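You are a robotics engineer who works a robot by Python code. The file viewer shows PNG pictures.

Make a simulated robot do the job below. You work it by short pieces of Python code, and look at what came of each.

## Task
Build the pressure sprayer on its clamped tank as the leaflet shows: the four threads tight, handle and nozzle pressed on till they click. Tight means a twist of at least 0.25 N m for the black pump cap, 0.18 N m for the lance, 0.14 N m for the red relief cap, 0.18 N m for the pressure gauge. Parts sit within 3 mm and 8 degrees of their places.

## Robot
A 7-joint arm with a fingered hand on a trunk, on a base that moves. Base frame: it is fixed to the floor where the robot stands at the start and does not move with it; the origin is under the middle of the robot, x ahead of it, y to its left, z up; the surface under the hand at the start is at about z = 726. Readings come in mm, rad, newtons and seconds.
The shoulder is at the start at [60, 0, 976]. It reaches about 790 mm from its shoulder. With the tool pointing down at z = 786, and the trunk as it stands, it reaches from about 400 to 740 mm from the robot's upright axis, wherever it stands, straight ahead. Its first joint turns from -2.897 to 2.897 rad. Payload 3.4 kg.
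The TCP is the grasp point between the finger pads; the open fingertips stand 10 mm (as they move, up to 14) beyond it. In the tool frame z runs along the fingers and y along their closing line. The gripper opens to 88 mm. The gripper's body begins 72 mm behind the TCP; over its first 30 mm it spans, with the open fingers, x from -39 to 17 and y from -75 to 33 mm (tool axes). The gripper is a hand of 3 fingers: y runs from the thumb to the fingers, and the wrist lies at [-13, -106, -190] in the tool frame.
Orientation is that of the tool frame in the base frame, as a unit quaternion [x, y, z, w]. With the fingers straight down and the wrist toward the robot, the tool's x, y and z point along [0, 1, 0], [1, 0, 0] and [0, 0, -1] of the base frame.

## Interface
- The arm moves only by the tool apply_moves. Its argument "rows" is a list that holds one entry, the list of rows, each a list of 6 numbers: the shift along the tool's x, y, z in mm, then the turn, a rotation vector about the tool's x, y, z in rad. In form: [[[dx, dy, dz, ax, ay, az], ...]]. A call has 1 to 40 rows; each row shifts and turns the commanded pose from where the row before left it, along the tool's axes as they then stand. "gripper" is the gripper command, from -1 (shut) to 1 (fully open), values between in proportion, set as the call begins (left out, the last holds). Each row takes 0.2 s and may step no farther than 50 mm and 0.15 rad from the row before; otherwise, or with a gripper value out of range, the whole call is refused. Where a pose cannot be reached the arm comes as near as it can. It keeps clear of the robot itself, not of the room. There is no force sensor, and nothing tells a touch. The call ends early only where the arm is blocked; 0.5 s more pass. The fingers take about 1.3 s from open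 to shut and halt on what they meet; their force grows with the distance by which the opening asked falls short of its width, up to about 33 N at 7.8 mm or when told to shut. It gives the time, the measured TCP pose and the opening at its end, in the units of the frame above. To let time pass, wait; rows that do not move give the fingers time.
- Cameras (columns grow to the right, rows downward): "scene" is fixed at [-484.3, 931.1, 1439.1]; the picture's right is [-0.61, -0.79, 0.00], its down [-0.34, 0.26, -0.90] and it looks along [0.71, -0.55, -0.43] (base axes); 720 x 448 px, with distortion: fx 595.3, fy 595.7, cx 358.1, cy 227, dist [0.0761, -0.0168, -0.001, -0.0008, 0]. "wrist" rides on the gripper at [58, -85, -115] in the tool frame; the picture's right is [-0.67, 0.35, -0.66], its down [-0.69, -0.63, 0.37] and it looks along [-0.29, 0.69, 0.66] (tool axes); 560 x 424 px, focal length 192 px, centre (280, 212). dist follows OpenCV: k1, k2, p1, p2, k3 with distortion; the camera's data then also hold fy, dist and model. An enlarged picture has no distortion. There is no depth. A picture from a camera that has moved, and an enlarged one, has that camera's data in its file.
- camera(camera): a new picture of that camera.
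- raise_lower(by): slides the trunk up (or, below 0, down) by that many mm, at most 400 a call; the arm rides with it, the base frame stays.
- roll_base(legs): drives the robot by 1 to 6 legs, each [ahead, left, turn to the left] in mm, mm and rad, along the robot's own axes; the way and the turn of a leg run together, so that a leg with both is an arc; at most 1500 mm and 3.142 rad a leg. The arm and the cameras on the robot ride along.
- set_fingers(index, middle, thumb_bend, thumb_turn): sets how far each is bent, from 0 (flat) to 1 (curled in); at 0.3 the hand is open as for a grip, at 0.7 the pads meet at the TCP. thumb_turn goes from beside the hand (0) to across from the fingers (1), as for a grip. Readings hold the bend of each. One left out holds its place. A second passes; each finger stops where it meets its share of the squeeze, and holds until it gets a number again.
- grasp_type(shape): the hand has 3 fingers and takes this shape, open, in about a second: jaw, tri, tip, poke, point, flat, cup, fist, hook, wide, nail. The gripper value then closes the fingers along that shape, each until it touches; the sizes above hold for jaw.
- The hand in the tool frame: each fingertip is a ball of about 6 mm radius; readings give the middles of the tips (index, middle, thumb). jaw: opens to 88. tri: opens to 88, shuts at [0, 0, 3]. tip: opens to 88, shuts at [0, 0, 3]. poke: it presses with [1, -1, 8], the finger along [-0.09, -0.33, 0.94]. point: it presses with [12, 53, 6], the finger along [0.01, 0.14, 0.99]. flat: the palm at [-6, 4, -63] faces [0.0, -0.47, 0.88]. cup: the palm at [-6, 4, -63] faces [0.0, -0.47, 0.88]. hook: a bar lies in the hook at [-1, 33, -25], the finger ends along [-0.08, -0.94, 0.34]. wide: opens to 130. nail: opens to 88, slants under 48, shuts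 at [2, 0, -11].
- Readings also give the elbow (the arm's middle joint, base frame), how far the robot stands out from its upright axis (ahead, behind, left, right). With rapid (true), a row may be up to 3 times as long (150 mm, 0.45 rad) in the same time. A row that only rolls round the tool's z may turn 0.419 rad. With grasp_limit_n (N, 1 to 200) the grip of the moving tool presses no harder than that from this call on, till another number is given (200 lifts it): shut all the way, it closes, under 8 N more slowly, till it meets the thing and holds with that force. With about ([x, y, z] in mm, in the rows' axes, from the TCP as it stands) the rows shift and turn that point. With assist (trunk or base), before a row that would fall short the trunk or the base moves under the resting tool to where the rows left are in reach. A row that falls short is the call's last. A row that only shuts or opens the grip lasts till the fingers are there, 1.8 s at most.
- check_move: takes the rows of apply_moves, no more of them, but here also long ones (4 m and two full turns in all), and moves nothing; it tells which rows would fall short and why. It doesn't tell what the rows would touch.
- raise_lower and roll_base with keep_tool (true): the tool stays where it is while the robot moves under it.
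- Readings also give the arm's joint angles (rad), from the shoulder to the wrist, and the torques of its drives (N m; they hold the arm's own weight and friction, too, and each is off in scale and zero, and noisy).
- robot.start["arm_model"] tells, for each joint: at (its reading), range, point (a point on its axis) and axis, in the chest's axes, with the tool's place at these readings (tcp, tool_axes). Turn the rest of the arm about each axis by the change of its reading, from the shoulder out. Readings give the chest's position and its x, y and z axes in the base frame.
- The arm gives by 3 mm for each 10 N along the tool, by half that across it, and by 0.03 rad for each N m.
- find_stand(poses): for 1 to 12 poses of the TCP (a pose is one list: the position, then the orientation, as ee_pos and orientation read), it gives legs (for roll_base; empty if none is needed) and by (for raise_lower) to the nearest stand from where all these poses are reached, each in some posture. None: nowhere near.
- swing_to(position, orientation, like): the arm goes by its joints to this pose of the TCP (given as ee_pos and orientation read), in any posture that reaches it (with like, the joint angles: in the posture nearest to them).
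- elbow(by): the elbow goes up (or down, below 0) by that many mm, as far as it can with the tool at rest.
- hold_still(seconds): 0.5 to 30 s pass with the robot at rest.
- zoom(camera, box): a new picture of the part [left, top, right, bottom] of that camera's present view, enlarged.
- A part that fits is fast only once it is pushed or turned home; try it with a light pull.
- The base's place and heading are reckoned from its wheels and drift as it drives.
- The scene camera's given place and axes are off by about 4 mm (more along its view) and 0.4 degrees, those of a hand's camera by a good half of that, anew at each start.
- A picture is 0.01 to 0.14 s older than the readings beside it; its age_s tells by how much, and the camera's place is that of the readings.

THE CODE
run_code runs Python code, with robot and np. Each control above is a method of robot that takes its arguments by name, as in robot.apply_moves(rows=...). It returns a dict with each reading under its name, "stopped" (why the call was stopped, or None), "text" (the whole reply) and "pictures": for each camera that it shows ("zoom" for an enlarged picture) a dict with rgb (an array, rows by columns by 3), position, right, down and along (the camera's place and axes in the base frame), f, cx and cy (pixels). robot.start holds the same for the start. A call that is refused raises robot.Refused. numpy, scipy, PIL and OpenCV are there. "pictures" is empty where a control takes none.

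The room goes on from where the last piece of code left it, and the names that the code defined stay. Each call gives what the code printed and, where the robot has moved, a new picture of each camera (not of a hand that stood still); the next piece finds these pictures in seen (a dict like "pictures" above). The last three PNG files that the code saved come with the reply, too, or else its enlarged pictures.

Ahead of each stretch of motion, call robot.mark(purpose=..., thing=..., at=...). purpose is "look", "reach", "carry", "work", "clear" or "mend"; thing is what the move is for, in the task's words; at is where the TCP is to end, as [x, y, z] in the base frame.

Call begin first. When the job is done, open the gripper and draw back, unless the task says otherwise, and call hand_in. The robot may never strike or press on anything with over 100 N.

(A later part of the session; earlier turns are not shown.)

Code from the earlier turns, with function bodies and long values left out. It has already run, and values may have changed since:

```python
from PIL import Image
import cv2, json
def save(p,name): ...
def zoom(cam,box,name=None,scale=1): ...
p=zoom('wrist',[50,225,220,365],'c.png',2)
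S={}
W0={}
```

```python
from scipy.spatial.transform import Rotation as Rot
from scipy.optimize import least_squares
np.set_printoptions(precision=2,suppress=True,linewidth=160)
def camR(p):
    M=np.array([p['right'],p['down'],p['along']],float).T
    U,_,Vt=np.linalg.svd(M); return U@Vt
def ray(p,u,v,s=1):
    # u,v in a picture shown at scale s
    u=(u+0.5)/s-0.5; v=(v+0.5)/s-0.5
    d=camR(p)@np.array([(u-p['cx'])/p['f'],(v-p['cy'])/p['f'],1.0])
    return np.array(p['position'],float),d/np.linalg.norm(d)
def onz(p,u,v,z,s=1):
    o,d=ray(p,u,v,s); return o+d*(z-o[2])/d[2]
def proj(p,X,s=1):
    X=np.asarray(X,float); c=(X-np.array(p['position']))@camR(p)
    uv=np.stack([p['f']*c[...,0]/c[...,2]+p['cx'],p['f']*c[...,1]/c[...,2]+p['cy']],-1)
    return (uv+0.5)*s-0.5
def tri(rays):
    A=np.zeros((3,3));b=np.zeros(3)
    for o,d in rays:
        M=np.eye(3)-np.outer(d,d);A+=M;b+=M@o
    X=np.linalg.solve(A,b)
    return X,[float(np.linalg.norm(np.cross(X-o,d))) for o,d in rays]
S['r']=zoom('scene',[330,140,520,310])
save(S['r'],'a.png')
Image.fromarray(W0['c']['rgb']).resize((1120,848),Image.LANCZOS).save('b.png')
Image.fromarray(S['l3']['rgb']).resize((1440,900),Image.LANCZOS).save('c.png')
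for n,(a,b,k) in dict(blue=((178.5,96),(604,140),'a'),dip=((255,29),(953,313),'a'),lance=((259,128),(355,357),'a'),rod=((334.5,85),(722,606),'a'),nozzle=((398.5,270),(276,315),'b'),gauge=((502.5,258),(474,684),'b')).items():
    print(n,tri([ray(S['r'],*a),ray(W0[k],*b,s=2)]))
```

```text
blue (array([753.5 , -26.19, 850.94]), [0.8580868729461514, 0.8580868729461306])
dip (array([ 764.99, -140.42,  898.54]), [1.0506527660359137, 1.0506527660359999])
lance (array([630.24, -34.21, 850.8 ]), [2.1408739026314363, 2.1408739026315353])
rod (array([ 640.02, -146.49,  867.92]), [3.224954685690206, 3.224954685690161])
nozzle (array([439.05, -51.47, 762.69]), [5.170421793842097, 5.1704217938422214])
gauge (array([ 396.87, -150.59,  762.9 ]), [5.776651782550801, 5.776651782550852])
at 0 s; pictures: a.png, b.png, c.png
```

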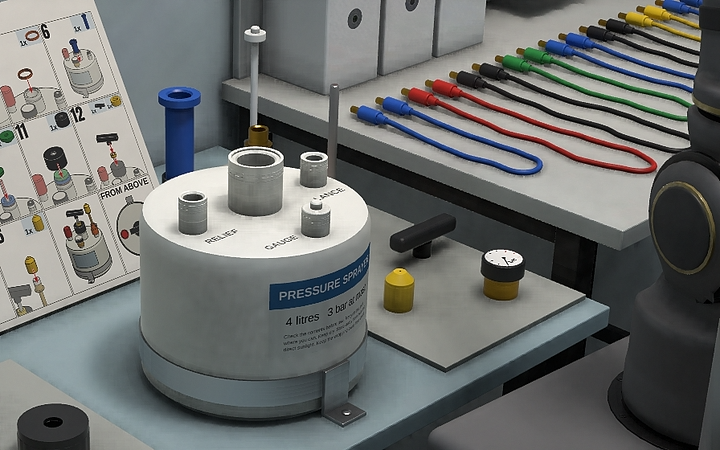

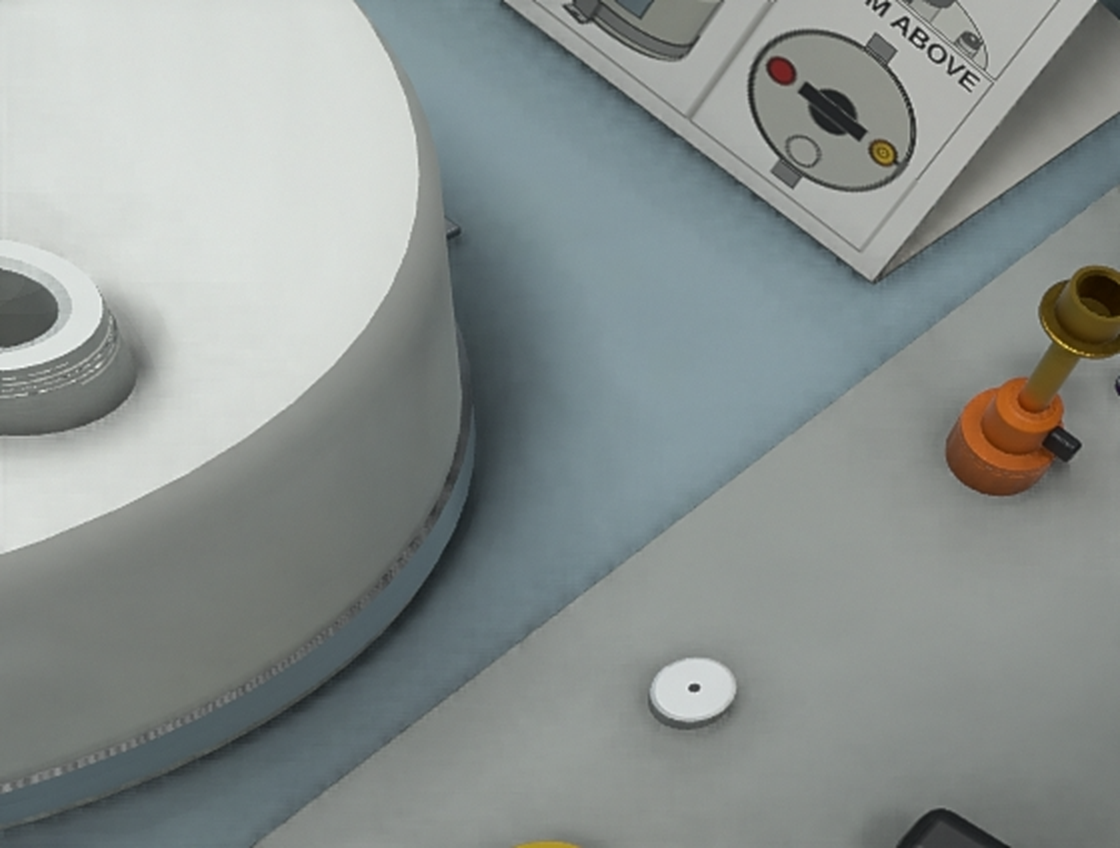

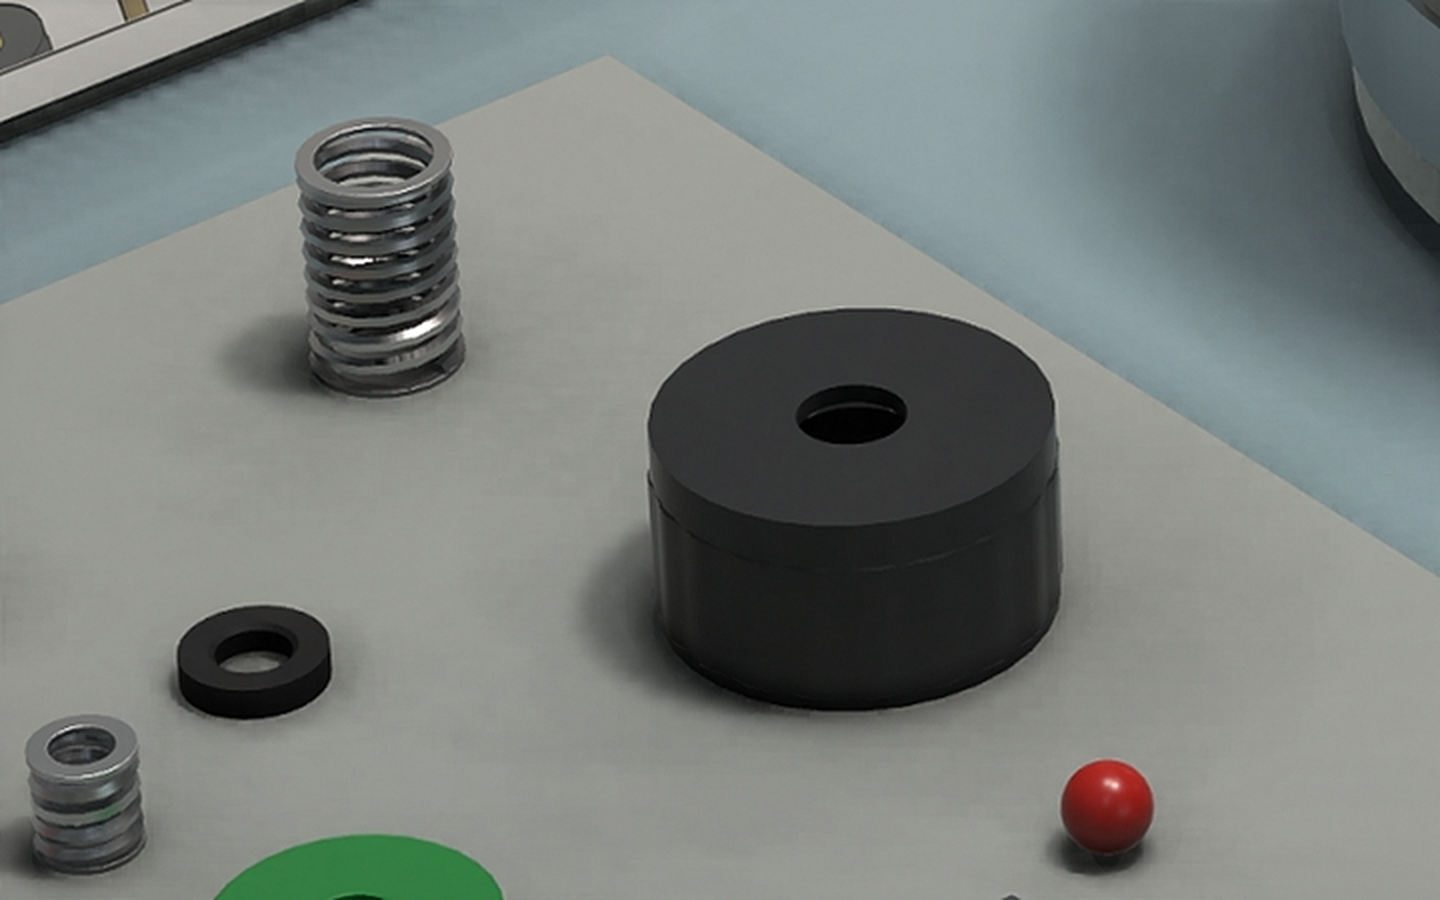

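```python
def est(name,k,top,wpx,botfront):
    p=S[k]
    # bottom front point on the mat, then centre
    B=onz(p,*botfront,726,2); o,d=ray(p,*top,2)
    dist=np.dot(B-o,camR(p)[:,2]); D=wpx/2*dist/p['f']
    h=d[:2]/np.linalg.norm(d[:2]); C=B[:2]+h*D/2
    t=np.dot(C-o[:2],h)/np.linalg.norm(d[:2]); T=o+d*t
    print(name,'top',T,'D %.1f'%D,'H %.1f'%(T[2]-726))
est('red','l1',(360,252),240,(380,543))
est('yellow','l1',(707,188),151,(712,282))
est('washA','l1',(1046,280),142,(1047,347))
est('washB','l1',(598,585),152,(600,658))
est('springS','l1',(887,373),105,(893,490))
est('grey','l1',(510,716),100,(511,764))
est('poppet','l2',(840,236),110,(851,468))
est('springL','l3',(373,157),157,(387,396))
est('cap','l3',(852,414),408,(858,709))
est('ball','l3',(1107,806),92,(1107,866))
print('green',onz(S['l2'],555,190,742,2),'ring',onz(S['l2'],282,587,736,2))
print('lance port',tri([ray(S['t'],1011,293,2),ray(W0['c'],-20,308,2)]))
for n,uv in dict(relief=(325,515),pump=(682,292),lance=(1011,293),gauge=(1022,545)).items():
    print(n,[onz(S['t'],*uv,z,2) for z in (880,900,920)])
print('mat corners', onz(S['l3'],608,56,726,2), onz(W0['a'],437,177,726,2), onz(W0['a'],838,532,726,2))
print('leaflet corner',onz(W0['a'],76,343,722,2))
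```

```text
red top [487.95 529.52 764.87] D 35.0 H 38.9
yellow top [513.54 462.01 735.58] D 23.1 H 9.6
washA top [465.78 430.29 730.92] D 21.5 H 4.9
washB top [437.38 520.66 730.9 ] D 21.7 H 4.9
springS top [444.91 468.53 741.36] D 15.5 H 15.4
grey top [419.46 543.87 729.06] D 14.0 H 3.1
poppet top [330.44 446.59 759.89] D 15.4 H 33.9
springL top [527.51 371.91 760.19] D 23.3 H 34.2
cap top [430.15 352.01 756.49] D 57.2 H 30.5
ball top [359.31 358.44 731.47] D 12.5 H 5.5
green [386.54 460.21 742.  ] ring [337.93 532.22 736.  ]
lance port (array([450.75,  55.05, 901.37]), [3.2064475113307007, 3.2064475113305524])
relief [array([492.09, 161.15, 880.  ]), array([457.17, 188.69, 900.  ]), array([422.24, 216.23, 920.  ])]
pump [array([525.67,  61.42, 880.  ]), array([489.54,  92.53, 900.  ]), array([453.42, 123.64, 920.  ])]
lance [array([492.75,  19.79, 880.  ]), array([457.8 ,  52.39, 900.  ]), array([422.85,  84.99, 920.  ])]
gauge [array([418.58,  84.71, 880.  ]), array([386.28, 114.98, 900.  ]), array([353.99, 145.26, 920.  ])]
mat corners [582.57 298.24 726.  ] [799.6   23.64 726.  ] [ 813.09 -187.1   726.  ]
leaflet corner [648.77  40.44 722.  ]
at 0 s; pictures: none, as the robot has not moved
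```

```python
S['h']=zoom('scene',[430,45,526,120],'a.png',2)
W0['h']=zoom('wrist',[210,160,380,340],'b.png',2)
AM=robot.start['arm_model']
q0=np.array(AM['at']);PT=np.array(AM['point']);AX=np.array(AM['axis']);AX/=np.linalg.norm(AX,axis=1)[:,None]
RNG=np.array(AM['range']);T0=np.array(AM['tcp']);R0=np.array(AM['tool_axes']).T
U,_,Vt=np.linalg.svd(R0);R0=U@Vt
def fk(q,full=False):
    R=np.eye(3);t=np.zeros(3);pts=[];axs=[]
    for i in range(7):
        pts.append(R@PT[i]+t);axs.append(R@AX[i])
        Ri=Rot.from_rotvec(AX[i]*(q[i]-q0[i])).as_matrix()
        t=t+R@(PT[i]-Ri@PT[i]);R=R@Ri
    if full: return R@T0+t,R@R0,np.array(pts),np.array(axs)
    return R@T0+t,R@R0
def Ryaw(deg):
    a=np.radians(deg);y=np.array([np.cos(a),np.sin(a),0]);z=np.array([0,0,-1.]);return np.array([np.cross(y,z),y,z]).T
def ik(P,R,qi,chest=np.array([-1.2,1.4,975.2]),it=150):
    q=np.array(qi,float);mid=RNG.mean(1);hw=(RNG[:,1]-RNG[:,0])/2
    for k in range(it):
        p,Rr,pts,axs=fk(q,True)
        e=np.r_[(P-chest-p)/300,Rot.from_matrix(R@Rr.T).as_rotvec()]
        J=np.r_[np.cross(axs,p-pts).T/300,axs.T]
        Jp=J.T@np.linalg.inv(J@J.T+1e-3*np.eye(6))
        g=-0.1*((q-mid)/hw)**5*(k<it-20)
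        dq=Jp@e+(np.eye(7)-Jp@J)@g
        dq*=min(1,0.2/np.abs(dq).max());q=np.clip(q+dq,RNG[:,0],RNG[:,1])
    p,Rr=fk(q)
    return q,np.linalg.norm(P-chest-p),np.degrees(Rot.from_matrix(R@Rr.T).magnitude())
for name,P in dict(pump=(455,120,920),gauge=(385,115,910),lance=(455,55,1030),red=(488,530,750),wash=(466,430,735),dip=(765,-140,890),dipup=(765,-140,1050),blue=(753,-26,850)).items():
    print(name)
    for sg in (1,-1):
        q=q0.copy();out=[]
        for yaw in range(0,sg*181,sg*30):
            q,e,ea=ik(np.array(P,float),Ryaw(yaw),q,it=60);out.append('%d:%.0f/%.0f'%(yaw,e,ea))
        print('  ',out)
```

```text
pump
   ['0:0/0', '30:0/0', '60:0/0', '90:0/0', '120:0/0', '150:0/0', '180:3/1']
   ['0:0/0', '-30:0/0', '-60:0/0', '-90:0/0', '-120:0/0', '-150:3/1', '-180:29/9']
gauge
   ['0:0/0', '30:0/0', '60:0/0', '90:0/0', '120:0/0', '150:0/0', '180:0/0']
   ['0:0/0', '-30:0/0', '-60:0/0', '-90:0/0', '-120:0/0', '-150:0/0', '-180:1/0']
lance
   ['0:0/0', '30:0/0', '60:0/0', '90:0/0', '120:0/0', '150:33/9', '180:119/33']
   ['0:0/0', '-30:0/0', '-60:0/0', '-90:0/0', '-120:0/0', '-150:67/18', '-180:123/37']
red
   ['0:31/2', '30:4/0', '60:6/0', '90:32/2', '120:69/6', '150:109/10', '180:142/13']
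   ['0:31/2', '-30:70/5', '-60:109/9', '-90:143/12', '-120:164/15', '-150:167/38', '-180:141/61']
wash
   ['0:0/0', '30:0/0', '60:0/0', '90:0/0', '120:9/0', '150:53/3', '180:86/5']
   ['0:0/0', '-30:0/0', '-60:35/3', '-90:71/5', '-120:94/7', '-150:96/28', '-180:73/53']
dip
   ['0:44/3', '30:70/5', '60:107/9', '90:147/13', '120:182/16', '150:201/18', '180:196/27']
   ['0:44/3', '-30:43/2', '-60:66/4', '-90:104/7', '-120:146/11', '-150:183/15', '-180:194/21']
dipup
   ['0:83/4', '30:106/7', '60:142/11', '90:181/16', '120:218/20', '150:214/31', '180:204/36']
   ['0:83/4', '-30:80/4', '-60:102/6', '-90:138/10', '-120:180/14', '-150:206/22', '-180:204/33']
blue
   ['0:14/1', '30:37/2', '60:76/5', '90:118/9', '120:155/13', '150:183/15', '180:180/18']
   ['0:14/1', '-30:20/1', '-60:49/3', '-90:90/7', '-120:132/10', '-150:166/13', '-180:183/15']
at 0 s; pictures: a.png, b.png
```

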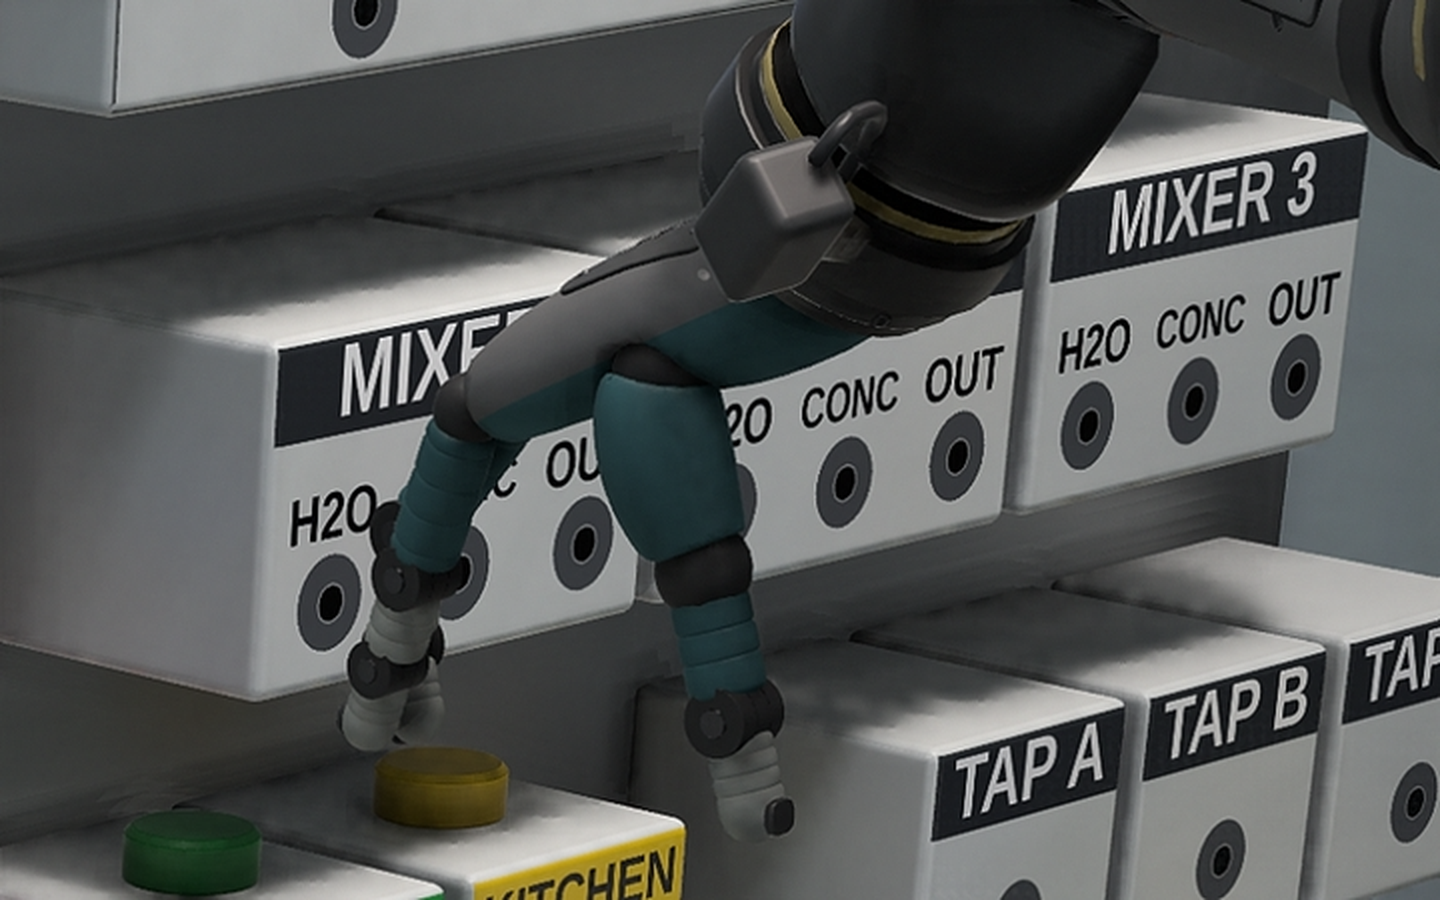

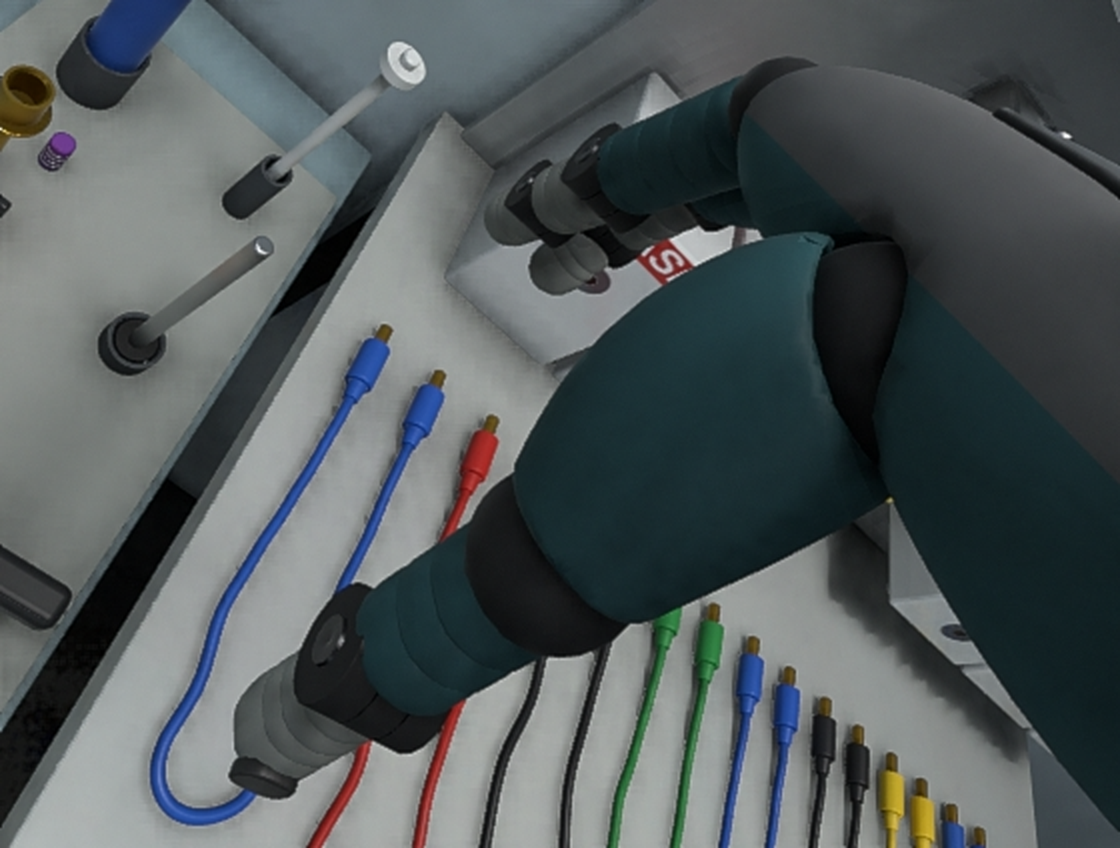

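```python
S['b']=zoom('scene',[330,200,720,448],'a.png',2)
W0['d']=zoom('wrist',[0,310,150,424],'b.png',2)
def pose(P,yaw): return list(map(float,P))+list(map(float,Rot.from_matrix(Ryaw(yaw)).as_quat()))
r=robot.find_stand(poses=[pose((765,-140,890),-12),pose((765,-140,935),-12),pose((753,-26,845),0),pose((753,-26,890),0),pose((488,530,750),55),pose((385,115,900),50),pose((455,55,1030),50),pose((455,120,1060),50),pose((330,446,750),55)])
print(r['text'])
```

```text
legs: None
by: None
at 0 s; pictures: scene, wrist, a.png, b.png
```

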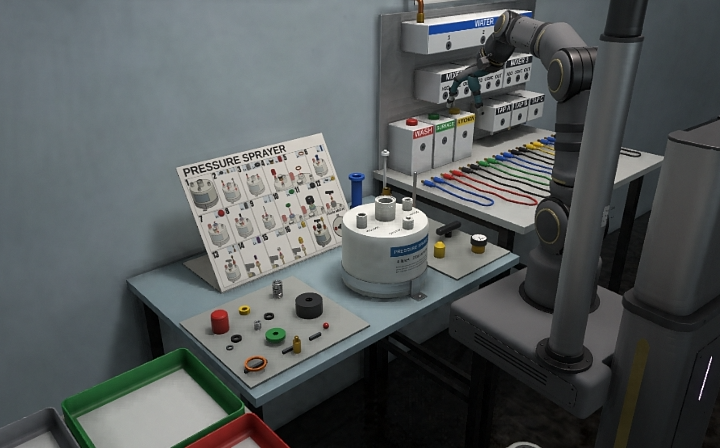

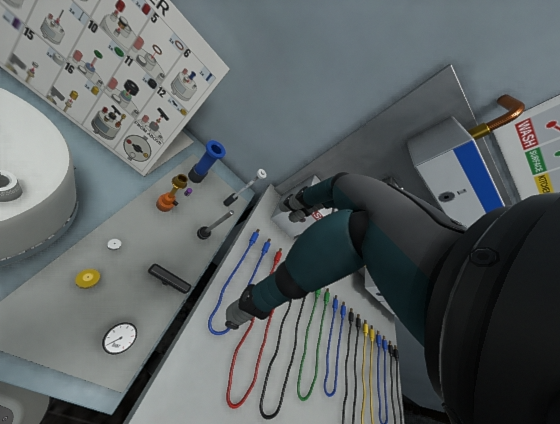

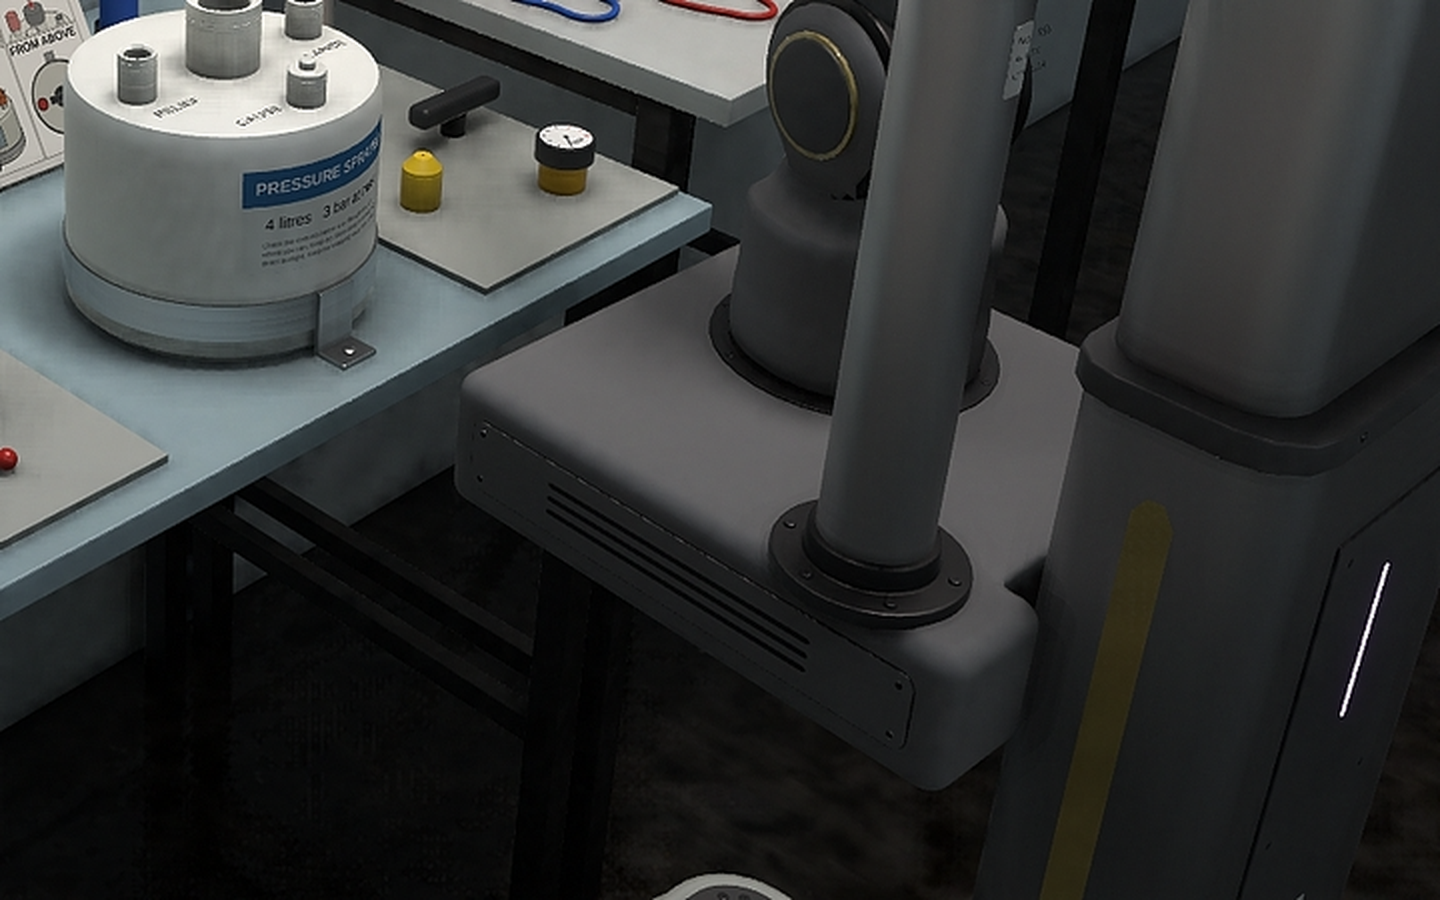

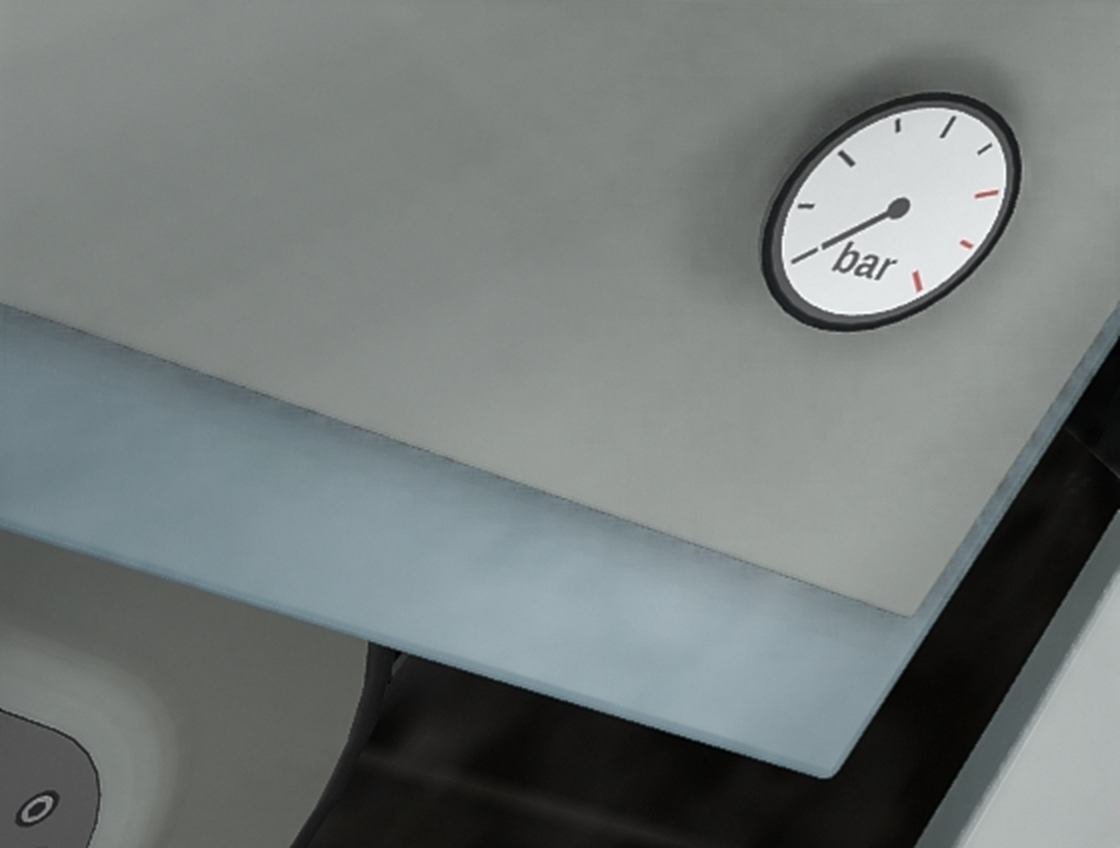

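```python
o,d=ray(S['b'],853,350,2); t=(np.array([60,0])-o[:2])@d[:2]/(d[:2]@d[:2]); print('arm foot',o+d*t); zp=(o+d*t)[2]
print('platform corner',onz(S['b'],468,378,zp,2),onz(S['b'],740,243,zp,2),onz(S['b'],960,650,zp,2))
print('table front',onz(S['b'],711,203,722,2),onz(S['b'],0,590,722,2),onz(W0['d'],830,775,722,2),onz(W0['d'],0,525,722,2))
print('base corner?',onz(W0['d'],368,645,250,2))
for ps in ([pose((765,-140,890),-12),pose((765,-140,935),-12)],[pose((753,-26,845),0),pose((753,-26,890),0)],[pose((765,-140,890),-12),pose((765,-140,935),-12),pose((455,55,1030),30)],[pose((488,530,750),50),pose((385,115,900),50),pose((455,55,1030),50),pose((455,120,1060),50),pose((330,446,750),55)]):
    r=robot.find_stand(poses=ps);print(r['text'])
```

```text
arm foot [ 66.8    4.04 811.57]
platform corner [174.93 188.15 811.57] [178.93 -44.1  811.57] [-110.59  176.89  811.57]
table front [ 322.01 -213.78  722.  ] [276.52 420.97 722.  ] [ 314.42 -223.43  722.  ] [305.18 -78.58 722.  ]
base corner? [ 221.62 -174.79  250.  ]
legs: [[375.0, -525.0, 0.0]]
by: 100.0
legs: [[150.0, 75.0, 0.0]]
by: 100.0
legs: [[150.0, 75.0, 0.0], [0.0, 0.0, 0.262]]
by: 100.0
legs: [[75.0, 150.0, 0.0]]
by: 0.0
at 0 s; pictures: scene, wrist
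```

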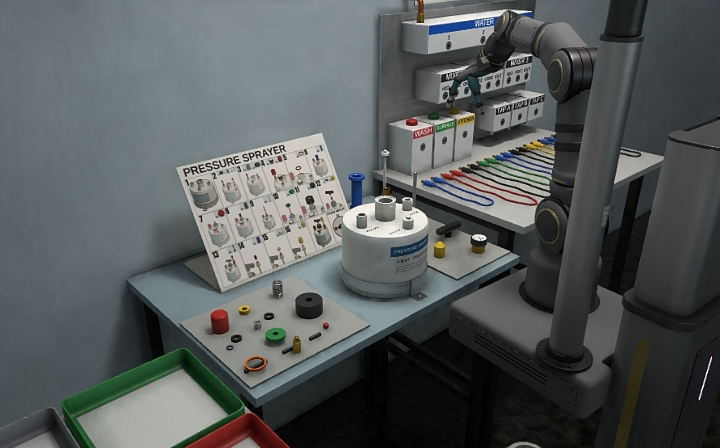

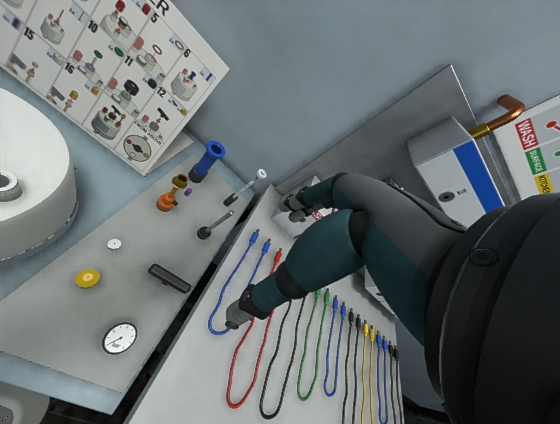

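```python
print({k:robot.start[k] for k in ['ee_pos','orientation','joint angles','fingertips','joint torques']})
tests=dict(dip=((768,-143,893),-13),dipup=((768,-143,940),-13),blue=((756,-28,845),-2),red=((492,534,750),55),redup=((492,534,850),55),gauge=((385,115,900),52),gauge0=((385,115,925),20),gaugeA=((385,115,925),130),gaugeB=((385,115,925),-60),lanceup=((452,55,1080),52),lanceA=((452,55,1020),130),lanceB=((452,55,1020),-60),pumpup=((455,122,1080),52),pumpA=((455,122,935),140),pumpB=((455,122,935),-60),gpick=((397,-150,755),0),noz=((439,-51,745),0))
for base in ([65,0,0],[75,0,0],[75,0,40]):
    print(base)
    for n,(P,yaw) in tests.items():
        q,e,ea=ik(np.array(P,float),Ryaw(yaw),q0,chest=np.array([0,0,976.])+base,it=100)
        print('  ',n,q,'%.1f %.1f'%(e,ea))
```

```text
{'ee_pos': [480.9, -160.0, 1082.3], 'orientation': [0.707, 0.707, 0.0, 0.001], 'joint angles': [0.269, 0.058, -0.246, 1.504, 0.367, 1.028, -0.611], 'fingertips': [[4.9, 49.3, 2.2], [-8.9, 49.5, 3.3], [-0.1, -49.6, 0.9]], 'joint torques': [0.28, -4.42, -0.24, -5.64, 0.2, -0.5, 0.03]}
[65, 0, 0]
   dip [ 0.15  1.03 -0.26  0.66  0.29  0.82 -0.11] 0.0 0.0
   dipup [ 0.18  1.09 -0.26  0.4   0.27  1.02 -0.07] 0.0 0.0
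   blue [-0.03  0.89 -0.18  1.05  0.26  0.57 -0.18] 0.0 0.0
   red [-0.79  1.17  0.34  0.91 -0.51  0.47  0.25] 0.0 0.0
   redup [-0.73  1.02  0.49  0.88 -0.57  0.68  0.23] 0.0 0.0
   gauge [-0.19 -0.42 -0.07  2.56  0.72  0.65 -1.29] 0.0 0.0
   gauge0 [-0.03 -0.64  0.28  2.57  0.37  0.54 -0.29] 14.8 1.7
   gaugeA [-0.    0.07  0.12  2.01  0.53  1.47 -2.3 ] 0.0 0.0
   gaugeB [ 0.58 -0.52  1.17  2.24 -0.19  1.13  1.67] 0.0 0.0
   lanceup [-0.   -0.27 -0.11  1.85  0.54  1.24 -1.11] 0.0 0.0
   lanceA [ 0.37  0.24  0.39  1.49  0.41  1.83 -2.22] 0.0 0.0
   lanceB [ 0.37 -0.26  0.74  1.95 -0.48  1.3   1.52] 0.0 0.0
   pumpup [-0.08 -0.26  0.03  1.84  0.5   1.14 -0.92] 0.0 0.0
   pumpA [ 0.26  0.39  0.51  1.6   0.33  1.59 -2.25] 0.0 0.0
   pumpB [ 0.17  0.06  0.86  2.   -0.71  1.3   2.  ] 0.0 0.0
   gpick [ 0.1   0.28 -0.67  2.56  1.86  0.6  -2.46] 0.0 0.0
   noz [-0.92  0.61 -1.18  2.57  2.24  0.72 -2.15] 22.8 2.7
[75, 0, 0]
   dip [ 0.13  0.95 -0.26  0.8   0.3   0.77 -0.13] 0.0 0.0
   dipup [ 0.16  0.96 -0.25  0.64  0.27  0.92 -0.1 ] 0.0 0.0
   blue [-0.03  0.84 -0.17  1.14  0.26  0.53 -0.19] 0.0 0.0
   red [-0.79  1.14  0.34  0.97 -0.56  0.45  0.31] 0.0 0.0
   redup [-0.72  0.99  0.5   0.95 -0.61  0.66  0.28] 0.0 0.0
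   gauge [-0.19 -0.47 -0.06  2.57  0.71  0.65 -1.27] 12.2 1.5
   gauge0 [-0.04 -0.69  0.28  2.57  0.37  0.56 -0.28] 28.6 3.4
   gaugeA [-0.05  0.03  0.08  2.05  0.53  1.47 -2.31] 0.0 0.0
   gaugeB [ 0.54 -0.57  1.15  2.27 -0.14  1.14  1.64] 0.0 0.0
   lanceup [-0.01 -0.31 -0.11  1.88  0.53  1.25 -1.1 ] 0.0 0.0
   lanceA [ 0.33  0.2   0.33  1.54  0.43  1.83 -2.24] 0.0 0.0
   lanceB [ 0.4  -0.32  0.76  1.99 -0.44  1.29  1.49] 0.0 0.0
   pumpup [-0.08 -0.3   0.03  1.87  0.5   1.14 -0.91] 0.0 0.0
   pumpA [ 0.24  0.35  0.48  1.65  0.35  1.58 -2.27] 0.0 0.0
   pumpB [ 0.26  0.02  0.95  2.03 -0.68  1.3   2.  ] 0.0 0.0
   gpick [ 0.09  0.27 -0.71  2.57  1.84  0.61 -2.48] 11.2 1.3
   noz [-0.96  0.61 -1.22  2.57  2.25  0.74 -2.16] 41.7 4.9
[75, 0, 40]
   dip [ 0.12  0.99 -0.26  0.87  0.33  0.66 -0.17] 0.0 0.0
   dipup [ 0.14  0.95 -0.26  0.78  0.29  0.79 -0.13] 0.0 0.0
   blue [-0.03  0.91 -0.17  1.16  0.31  0.45 -0.23] 0.0 0.0
   red [-0.84  1.22  0.25  0.93 -0.46  0.38  0.26] 0.0 0.0
   redup [-0.74  1.04  0.45  0.98 -0.6   0.57  0.31] 0.0 0.0
   gauge [-0.29 -0.37 -0.15  2.57  0.85  0.52 -1.46] 46.9 5.4
   gauge0 [-0.06 -0.64  0.3   2.57  0.43  0.41 -0.32] 77.9 8.9
   gaugeA [ 0.02  0.1   0.16  2.11  0.53  1.35 -2.36] 0.0 0.0
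   gaugeB [ 0.65 -0.55  1.31  2.34 -0.13  1.02  1.71] 0.0 0.0
   lanceup [-0.   -0.32 -0.11  2.01  0.56  1.14 -1.18] 0.0 0.0
   lanceA [ 0.32  0.22  0.32  1.65  0.42  1.72 -2.3 ] 0.0 0.0
   lanceB [ 0.42 -0.29  0.8   2.09 -0.47  1.19  1.59] 0.0 0.0
   pumpup [-0.08 -0.31  0.03  2.    0.54  1.03 -0.98] 0.0 0.0
   pumpA [ 0.26  0.41  0.5   1.71  0.32  1.47 -2.3 ] 0.0 0.0
   pumpB [ 0.16  0.12  0.88  2.1  -0.78  1.24  2.13] 0.0 0.0
   gpick [-0.18  0.67 -0.93  2.55  2.1   0.95 -2.51] 0.0 0.0
   noz [-0.9   0.93 -1.06  2.57  2.45  0.96 -2.11] 18.0 2.2
at 0 s; pictures: none, as the robot has not moved
```

```python
from scipy.spatial.transform import Slerp
LOG=[]
class St: pass
st=St()
def upd(r):
    st.r=r; st.P=np.array(r['ee_pos'],float); st.R=Rot.from_quat(r['orientation']).as_matrix(); st.q=np.array(r['joint angles'])
    LOG.append({k:v for k,v in r.items() if k not in('pictures','text')})
def yawof(R): return np.degrees(np.arctan2(R[1,1],R[0,1]))
def tiltof(R): return np.degrees(np.array([-R[0,2],-R[1,2]]))   # lean of the tool's up axis toward +x,+y
def show(tag=''):
    r=st.r
    print(tag,'t=%.1f'%r['time'],'P',st.P,'yaw %.1f'%yawof(st.R),'lean',tiltof(st.R),'| cmd-P',st.cP-st.P,'rot',np.degrees(Rot.from_matrix(st.cR@st.R.T).as_rotvec()),'| gap',r['finger_gap'],'stopped',r['stopped'])
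    print('    q',st.q,'tq',r['joint torques'],'chest',r['chest position'],'tips',r['fingertips'])
def asR(o): return Ryaw(o) if np.isscalar(o) else np.asarray(o)
def path(wps,v=38.,w=0.12,blend=40.,acc=12.):
    # wps: (P, yaw or R[, speed limit mm/row on the way to it]); rounded corners, eased speed
    Ps=[st.cP.copy()]+[np.array(a[0],float) for a in wps];Rs=[st.cR]+[asR(a[1]) for a in wps];Vs=[a[2] if len(a)>2 else v for a in wps]
    n=len(wps);L=[]
    for i in range(n):
        ang=Rot.from_matrix(Rs[i].T@Rs[i+1]).magnitude()
        L.append(max(np.linalg.norm(Ps[i+1]-Ps[i]),ang/w*v,1e-3))
    cum=np.r_[0,np.cumsum(L)];sl=Slerp(cum,Rot.from_matrix(np.array(Rs)))
    s=np.linspace(0,cum[-1],max(50,int(cum[-1]*2)))
    lin=lambda x:np.stack([np.interp(x,cum,np.array(Ps)[:,k]) for k in range(3)],-1)
    X=lin(s)
    for i in range(1,n):
        b=min(blend if np.isscalar(blend) else blend[i-1],L[i-1]/2,L[i]/2)
        if b<=0: continue
        m=(s>cum[i]-b)&(s<cum[i]+b);t=((s[m]-cum[i]+b)/(2*b))[:,None]
        X[m]=(1-t)**2*lin(cum[i]-b)+2*t*(1-t)*Ps[i]+t**2*lin(cum[i]+b)
    vl=np.array(Vs,float)[np.clip(np.searchsorted(cum,s)-1,0,n-1)];ds=s[1]-s[0]
    vl[0]=min(vl[0],2.);vl[-1]=min(vl[-1],2.)
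    for i in range(1,len(s)): vl[i]=min(vl[i],np.sqrt(vl[i-1]**2+2*acc*ds))
    for i in range(len(s)-2,-1,-1): vl[i]=min(vl[i],np.sqrt(vl[i+1]**2+2*acc*ds))
    T=np.r_[0,np.cumsum(ds/((vl[1:]+vl[:-1])/2))];N=max(1,int(np.ceil(T[-1]-1e-6)))
    si=np.interp(np.linspace(0,T[-1],N+1)[1:],T,s)
    return [(np.array([np.interp(x,s,X[:,k]) for k in range(3)]),sl(min(x,cum[-1])).as_matrix()) for x in si]
def torows(poses):
    P,R=st.cP,st.cR;rows=[]
    for p,r in poses:
        rows.append([float(x) for x in np.r_[R.T@(p-P),Rot.from_matrix(R.T@r).as_rotvec()]]);P,R=p,r
    return rows
def run(poses,gripper=None,limit=None,quiet=False):
    for i in range(0,len(poses),40):
        ps=poses[i:i+40];kw={}
        if gripper is not None: kw['gripper']=float(gripper)
        if limit is not None: kw['grasp_limit_n']=float(limit)
        r=robot.apply_moves(rows=[torows(ps)],**kw);upd(r);st.cP,st.cR=ps[-1][0].copy(),ps[-1][1].copy()
        if r['stopped'] or 'short' in r['text']:
            print('!!!',r['text']);break
    if not quiet: show()
    return r
def go(wps,gripper=None,limit=None,quiet=False,**k): return run(path(wps,**k),gripper,limit,quiet)
def chk(wps,**k):
    rows=torows(path(wps,**k));r=robot.check_move(rows=[rows[:40]]);print(len(rows),r['text'])
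def G(gap): return float(np.clip(gap/44-1,-1,1))
def grip(g,limit=None,n=1,quiet=False): return run([(st.cP,st.cR)]*n,g,limit,quiet)
robot.mark(purpose='reach',thing='dip tube',at=[766,-141,893])
r=robot.roll_base(legs=[[60,0,0]]);upd(r);print(r['text'])
st.cP=st.P.copy();st.cR=st.R.copy()
chk([((740,-135,985),-13),((766,-141,945),-13),((766,-141,893),-13)])
```

```text
time: 1.1
ee_pos: [539.6, -159.7, 1081.2]
orientation: [0.707, 0.707, 0.001, 0.002]
finger_gap: 87.6
shape: jaw
bend: [0.3, 0.3, 0.3, 0.97]
fingertips: [[4.9, 49.3, 2.2], [-8.9, 49.5, 3.3], [-0.1, -49.6, 0.9]]
joint angles: [0.269, 0.058, -0.246, 1.504, 0.367, 1.028, -0.611]
joint torques: [0.05, -4.06, -0.01, -5.87, 0.21, -0.6, 0.05]
elbow: [164.1, -20.5, 1235.0]
trunk travel left (down, up): [-449.0, 141.0]
robot x, y, heading: [60.5, -1.0, -0.003]
stands out: [543.0, 259.0, 248.0, 237.0]
chest position: [58.6, 0.8, 974.5]
chest axes: [[1.0, -0.0003, 0.0011], [0.0003, 1.0, -0.0003], [-0.0011, 0.0003, 1.0]]
12 every row is in reach
fingertips at the last pose, as now bent (base frame): [[814.0, -148.0, 890.0], [812.0, -161.0, 889.0], [717.0, -130.0, 892.0]]
at 1 s; pictures: scene, wrist
```

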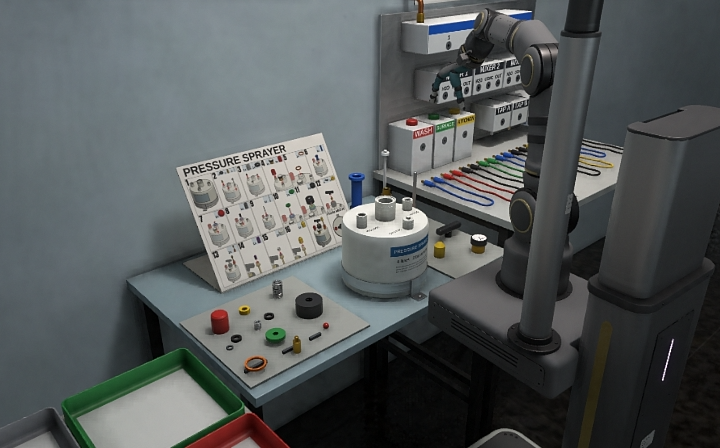

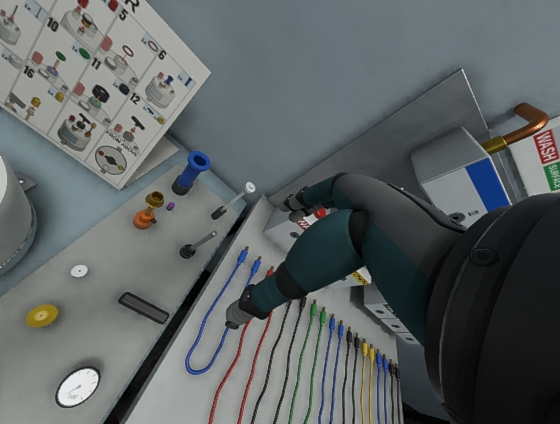

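```python
import time,pickle
V={}
def mosaic(cam,box,k=4):
    W,H=(560,424) if cam=='wrist' else (720,448)
    tw,th=W//k,H//k
    l,t,r_,b=box; nx=int(np.ceil((r_-l)/(tw-4)));ny=int(np.ceil((b-t)/(th-4)))
    ps=[]
    for j in range(ny):
        for i in range(nx):
            x=min(l+i*(tw-4),W-tw);y=min(t+j*(th-4),H-th)
            ps.append(robot.zoom(camera=cam,box=[int(x),int(y),int(x+tw),int(y+th)])['pictures']['zoom'])
    f=192.0*k if cam=='wrist' else ps[0]['f']
    cx=max(p['cx']*f/p['f'] for p in ps);cy=max(p['cy']*f/p['f'] for p in ps)
    Wm=int(max(cx+(p['rgb'].shape[1]-p['cx'])*f/p['f'] for p in ps));Hm=int(max(cy+(p['rgb'].shape[0]-p['cy'])*f/p['f'] for p in ps))
    acc=np.zeros((Hm,Wm,3),np.float32);ws=np.zeros((Hm,Wm),np.float32)
    for p in ps:
        s=f/p['f'];M=np.array([[s,0,cx-0.5-s*(p['cx']-0.5)],[0,s,cy-0.5-s*(p['cy']-0.5)]])
        h,w=p['rgb'].shape[:2];wt=np.minimum.outer(np.minimum(np.arange(h),np.arange(h)[::-1]),np.minimum(np.arange(w),np.arange(w)[::-1])).clip(0,12).astype(np.float32)**2+1e-3
        wt=cv2.warpAffine(wt,M,(Wm,Hm));acc+=cv2.warpAffine(p['rgb'].astype(np.float32),M,(Wm,Hm),flags=cv2.INTER_CUBIC,borderMode=cv2.BORDER_REPLICATE)*wt[...,None];ws+=wt
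    out=dict(ps[0]);out.update(rgb=(acc/np.maximum(ws,1e-6)[...,None]).clip(0,255).astype(np.uint8),f=f,cx=cx,cy=cy,cam=cam,tP=st.P.copy(),tR=st.R.copy(),cP=st.cP.copy(),cR=st.cR.copy(),tips=np.array(st.r['fingertips']),q=st.q.copy())
    return out
t0=time.time()
V['w1']=mosaic('wrist',[0,10,272,418]);print(time.time()-t0,V['w1']['rgb'].shape,V['w1']['cx'],V['w1']['cy'])
r=go([((735,-134,985),-13),((760,-140,940),-13)],gripper=G(52))
V['w2']=mosaic('wrist',[0,10,400,418])
Image.fromarray(V['w2']['rgb']).save('a.png')
```

```text
5.772732973098755 (1648, 1104, 3) 1120.291742641313 808.2104714769472
 t=4.3 P [ 759.8 -140.3  942. ] yaw -13.0 lean [ 0.32 -0.04] | cmd-P [ 0.2  0.3 -2. ] rot [-0.04 -0.32 -0.02] | gap 52.3 stopped None
    q [ 0.18  1.07 -0.25  0.43  0.26  1.02 -0.06] tq [0.37, -9.57, -0.59, -5.74, 0.01, -0.52, -0.01] chest [59.5, -0.4, 975.7] tips [[5.5, 32.0, 3.5], [-9.1, 32.4, 2.7], [0.7, -33.2, 3.1]]
at 4 s; pictures: scene, wrist, a.png
```

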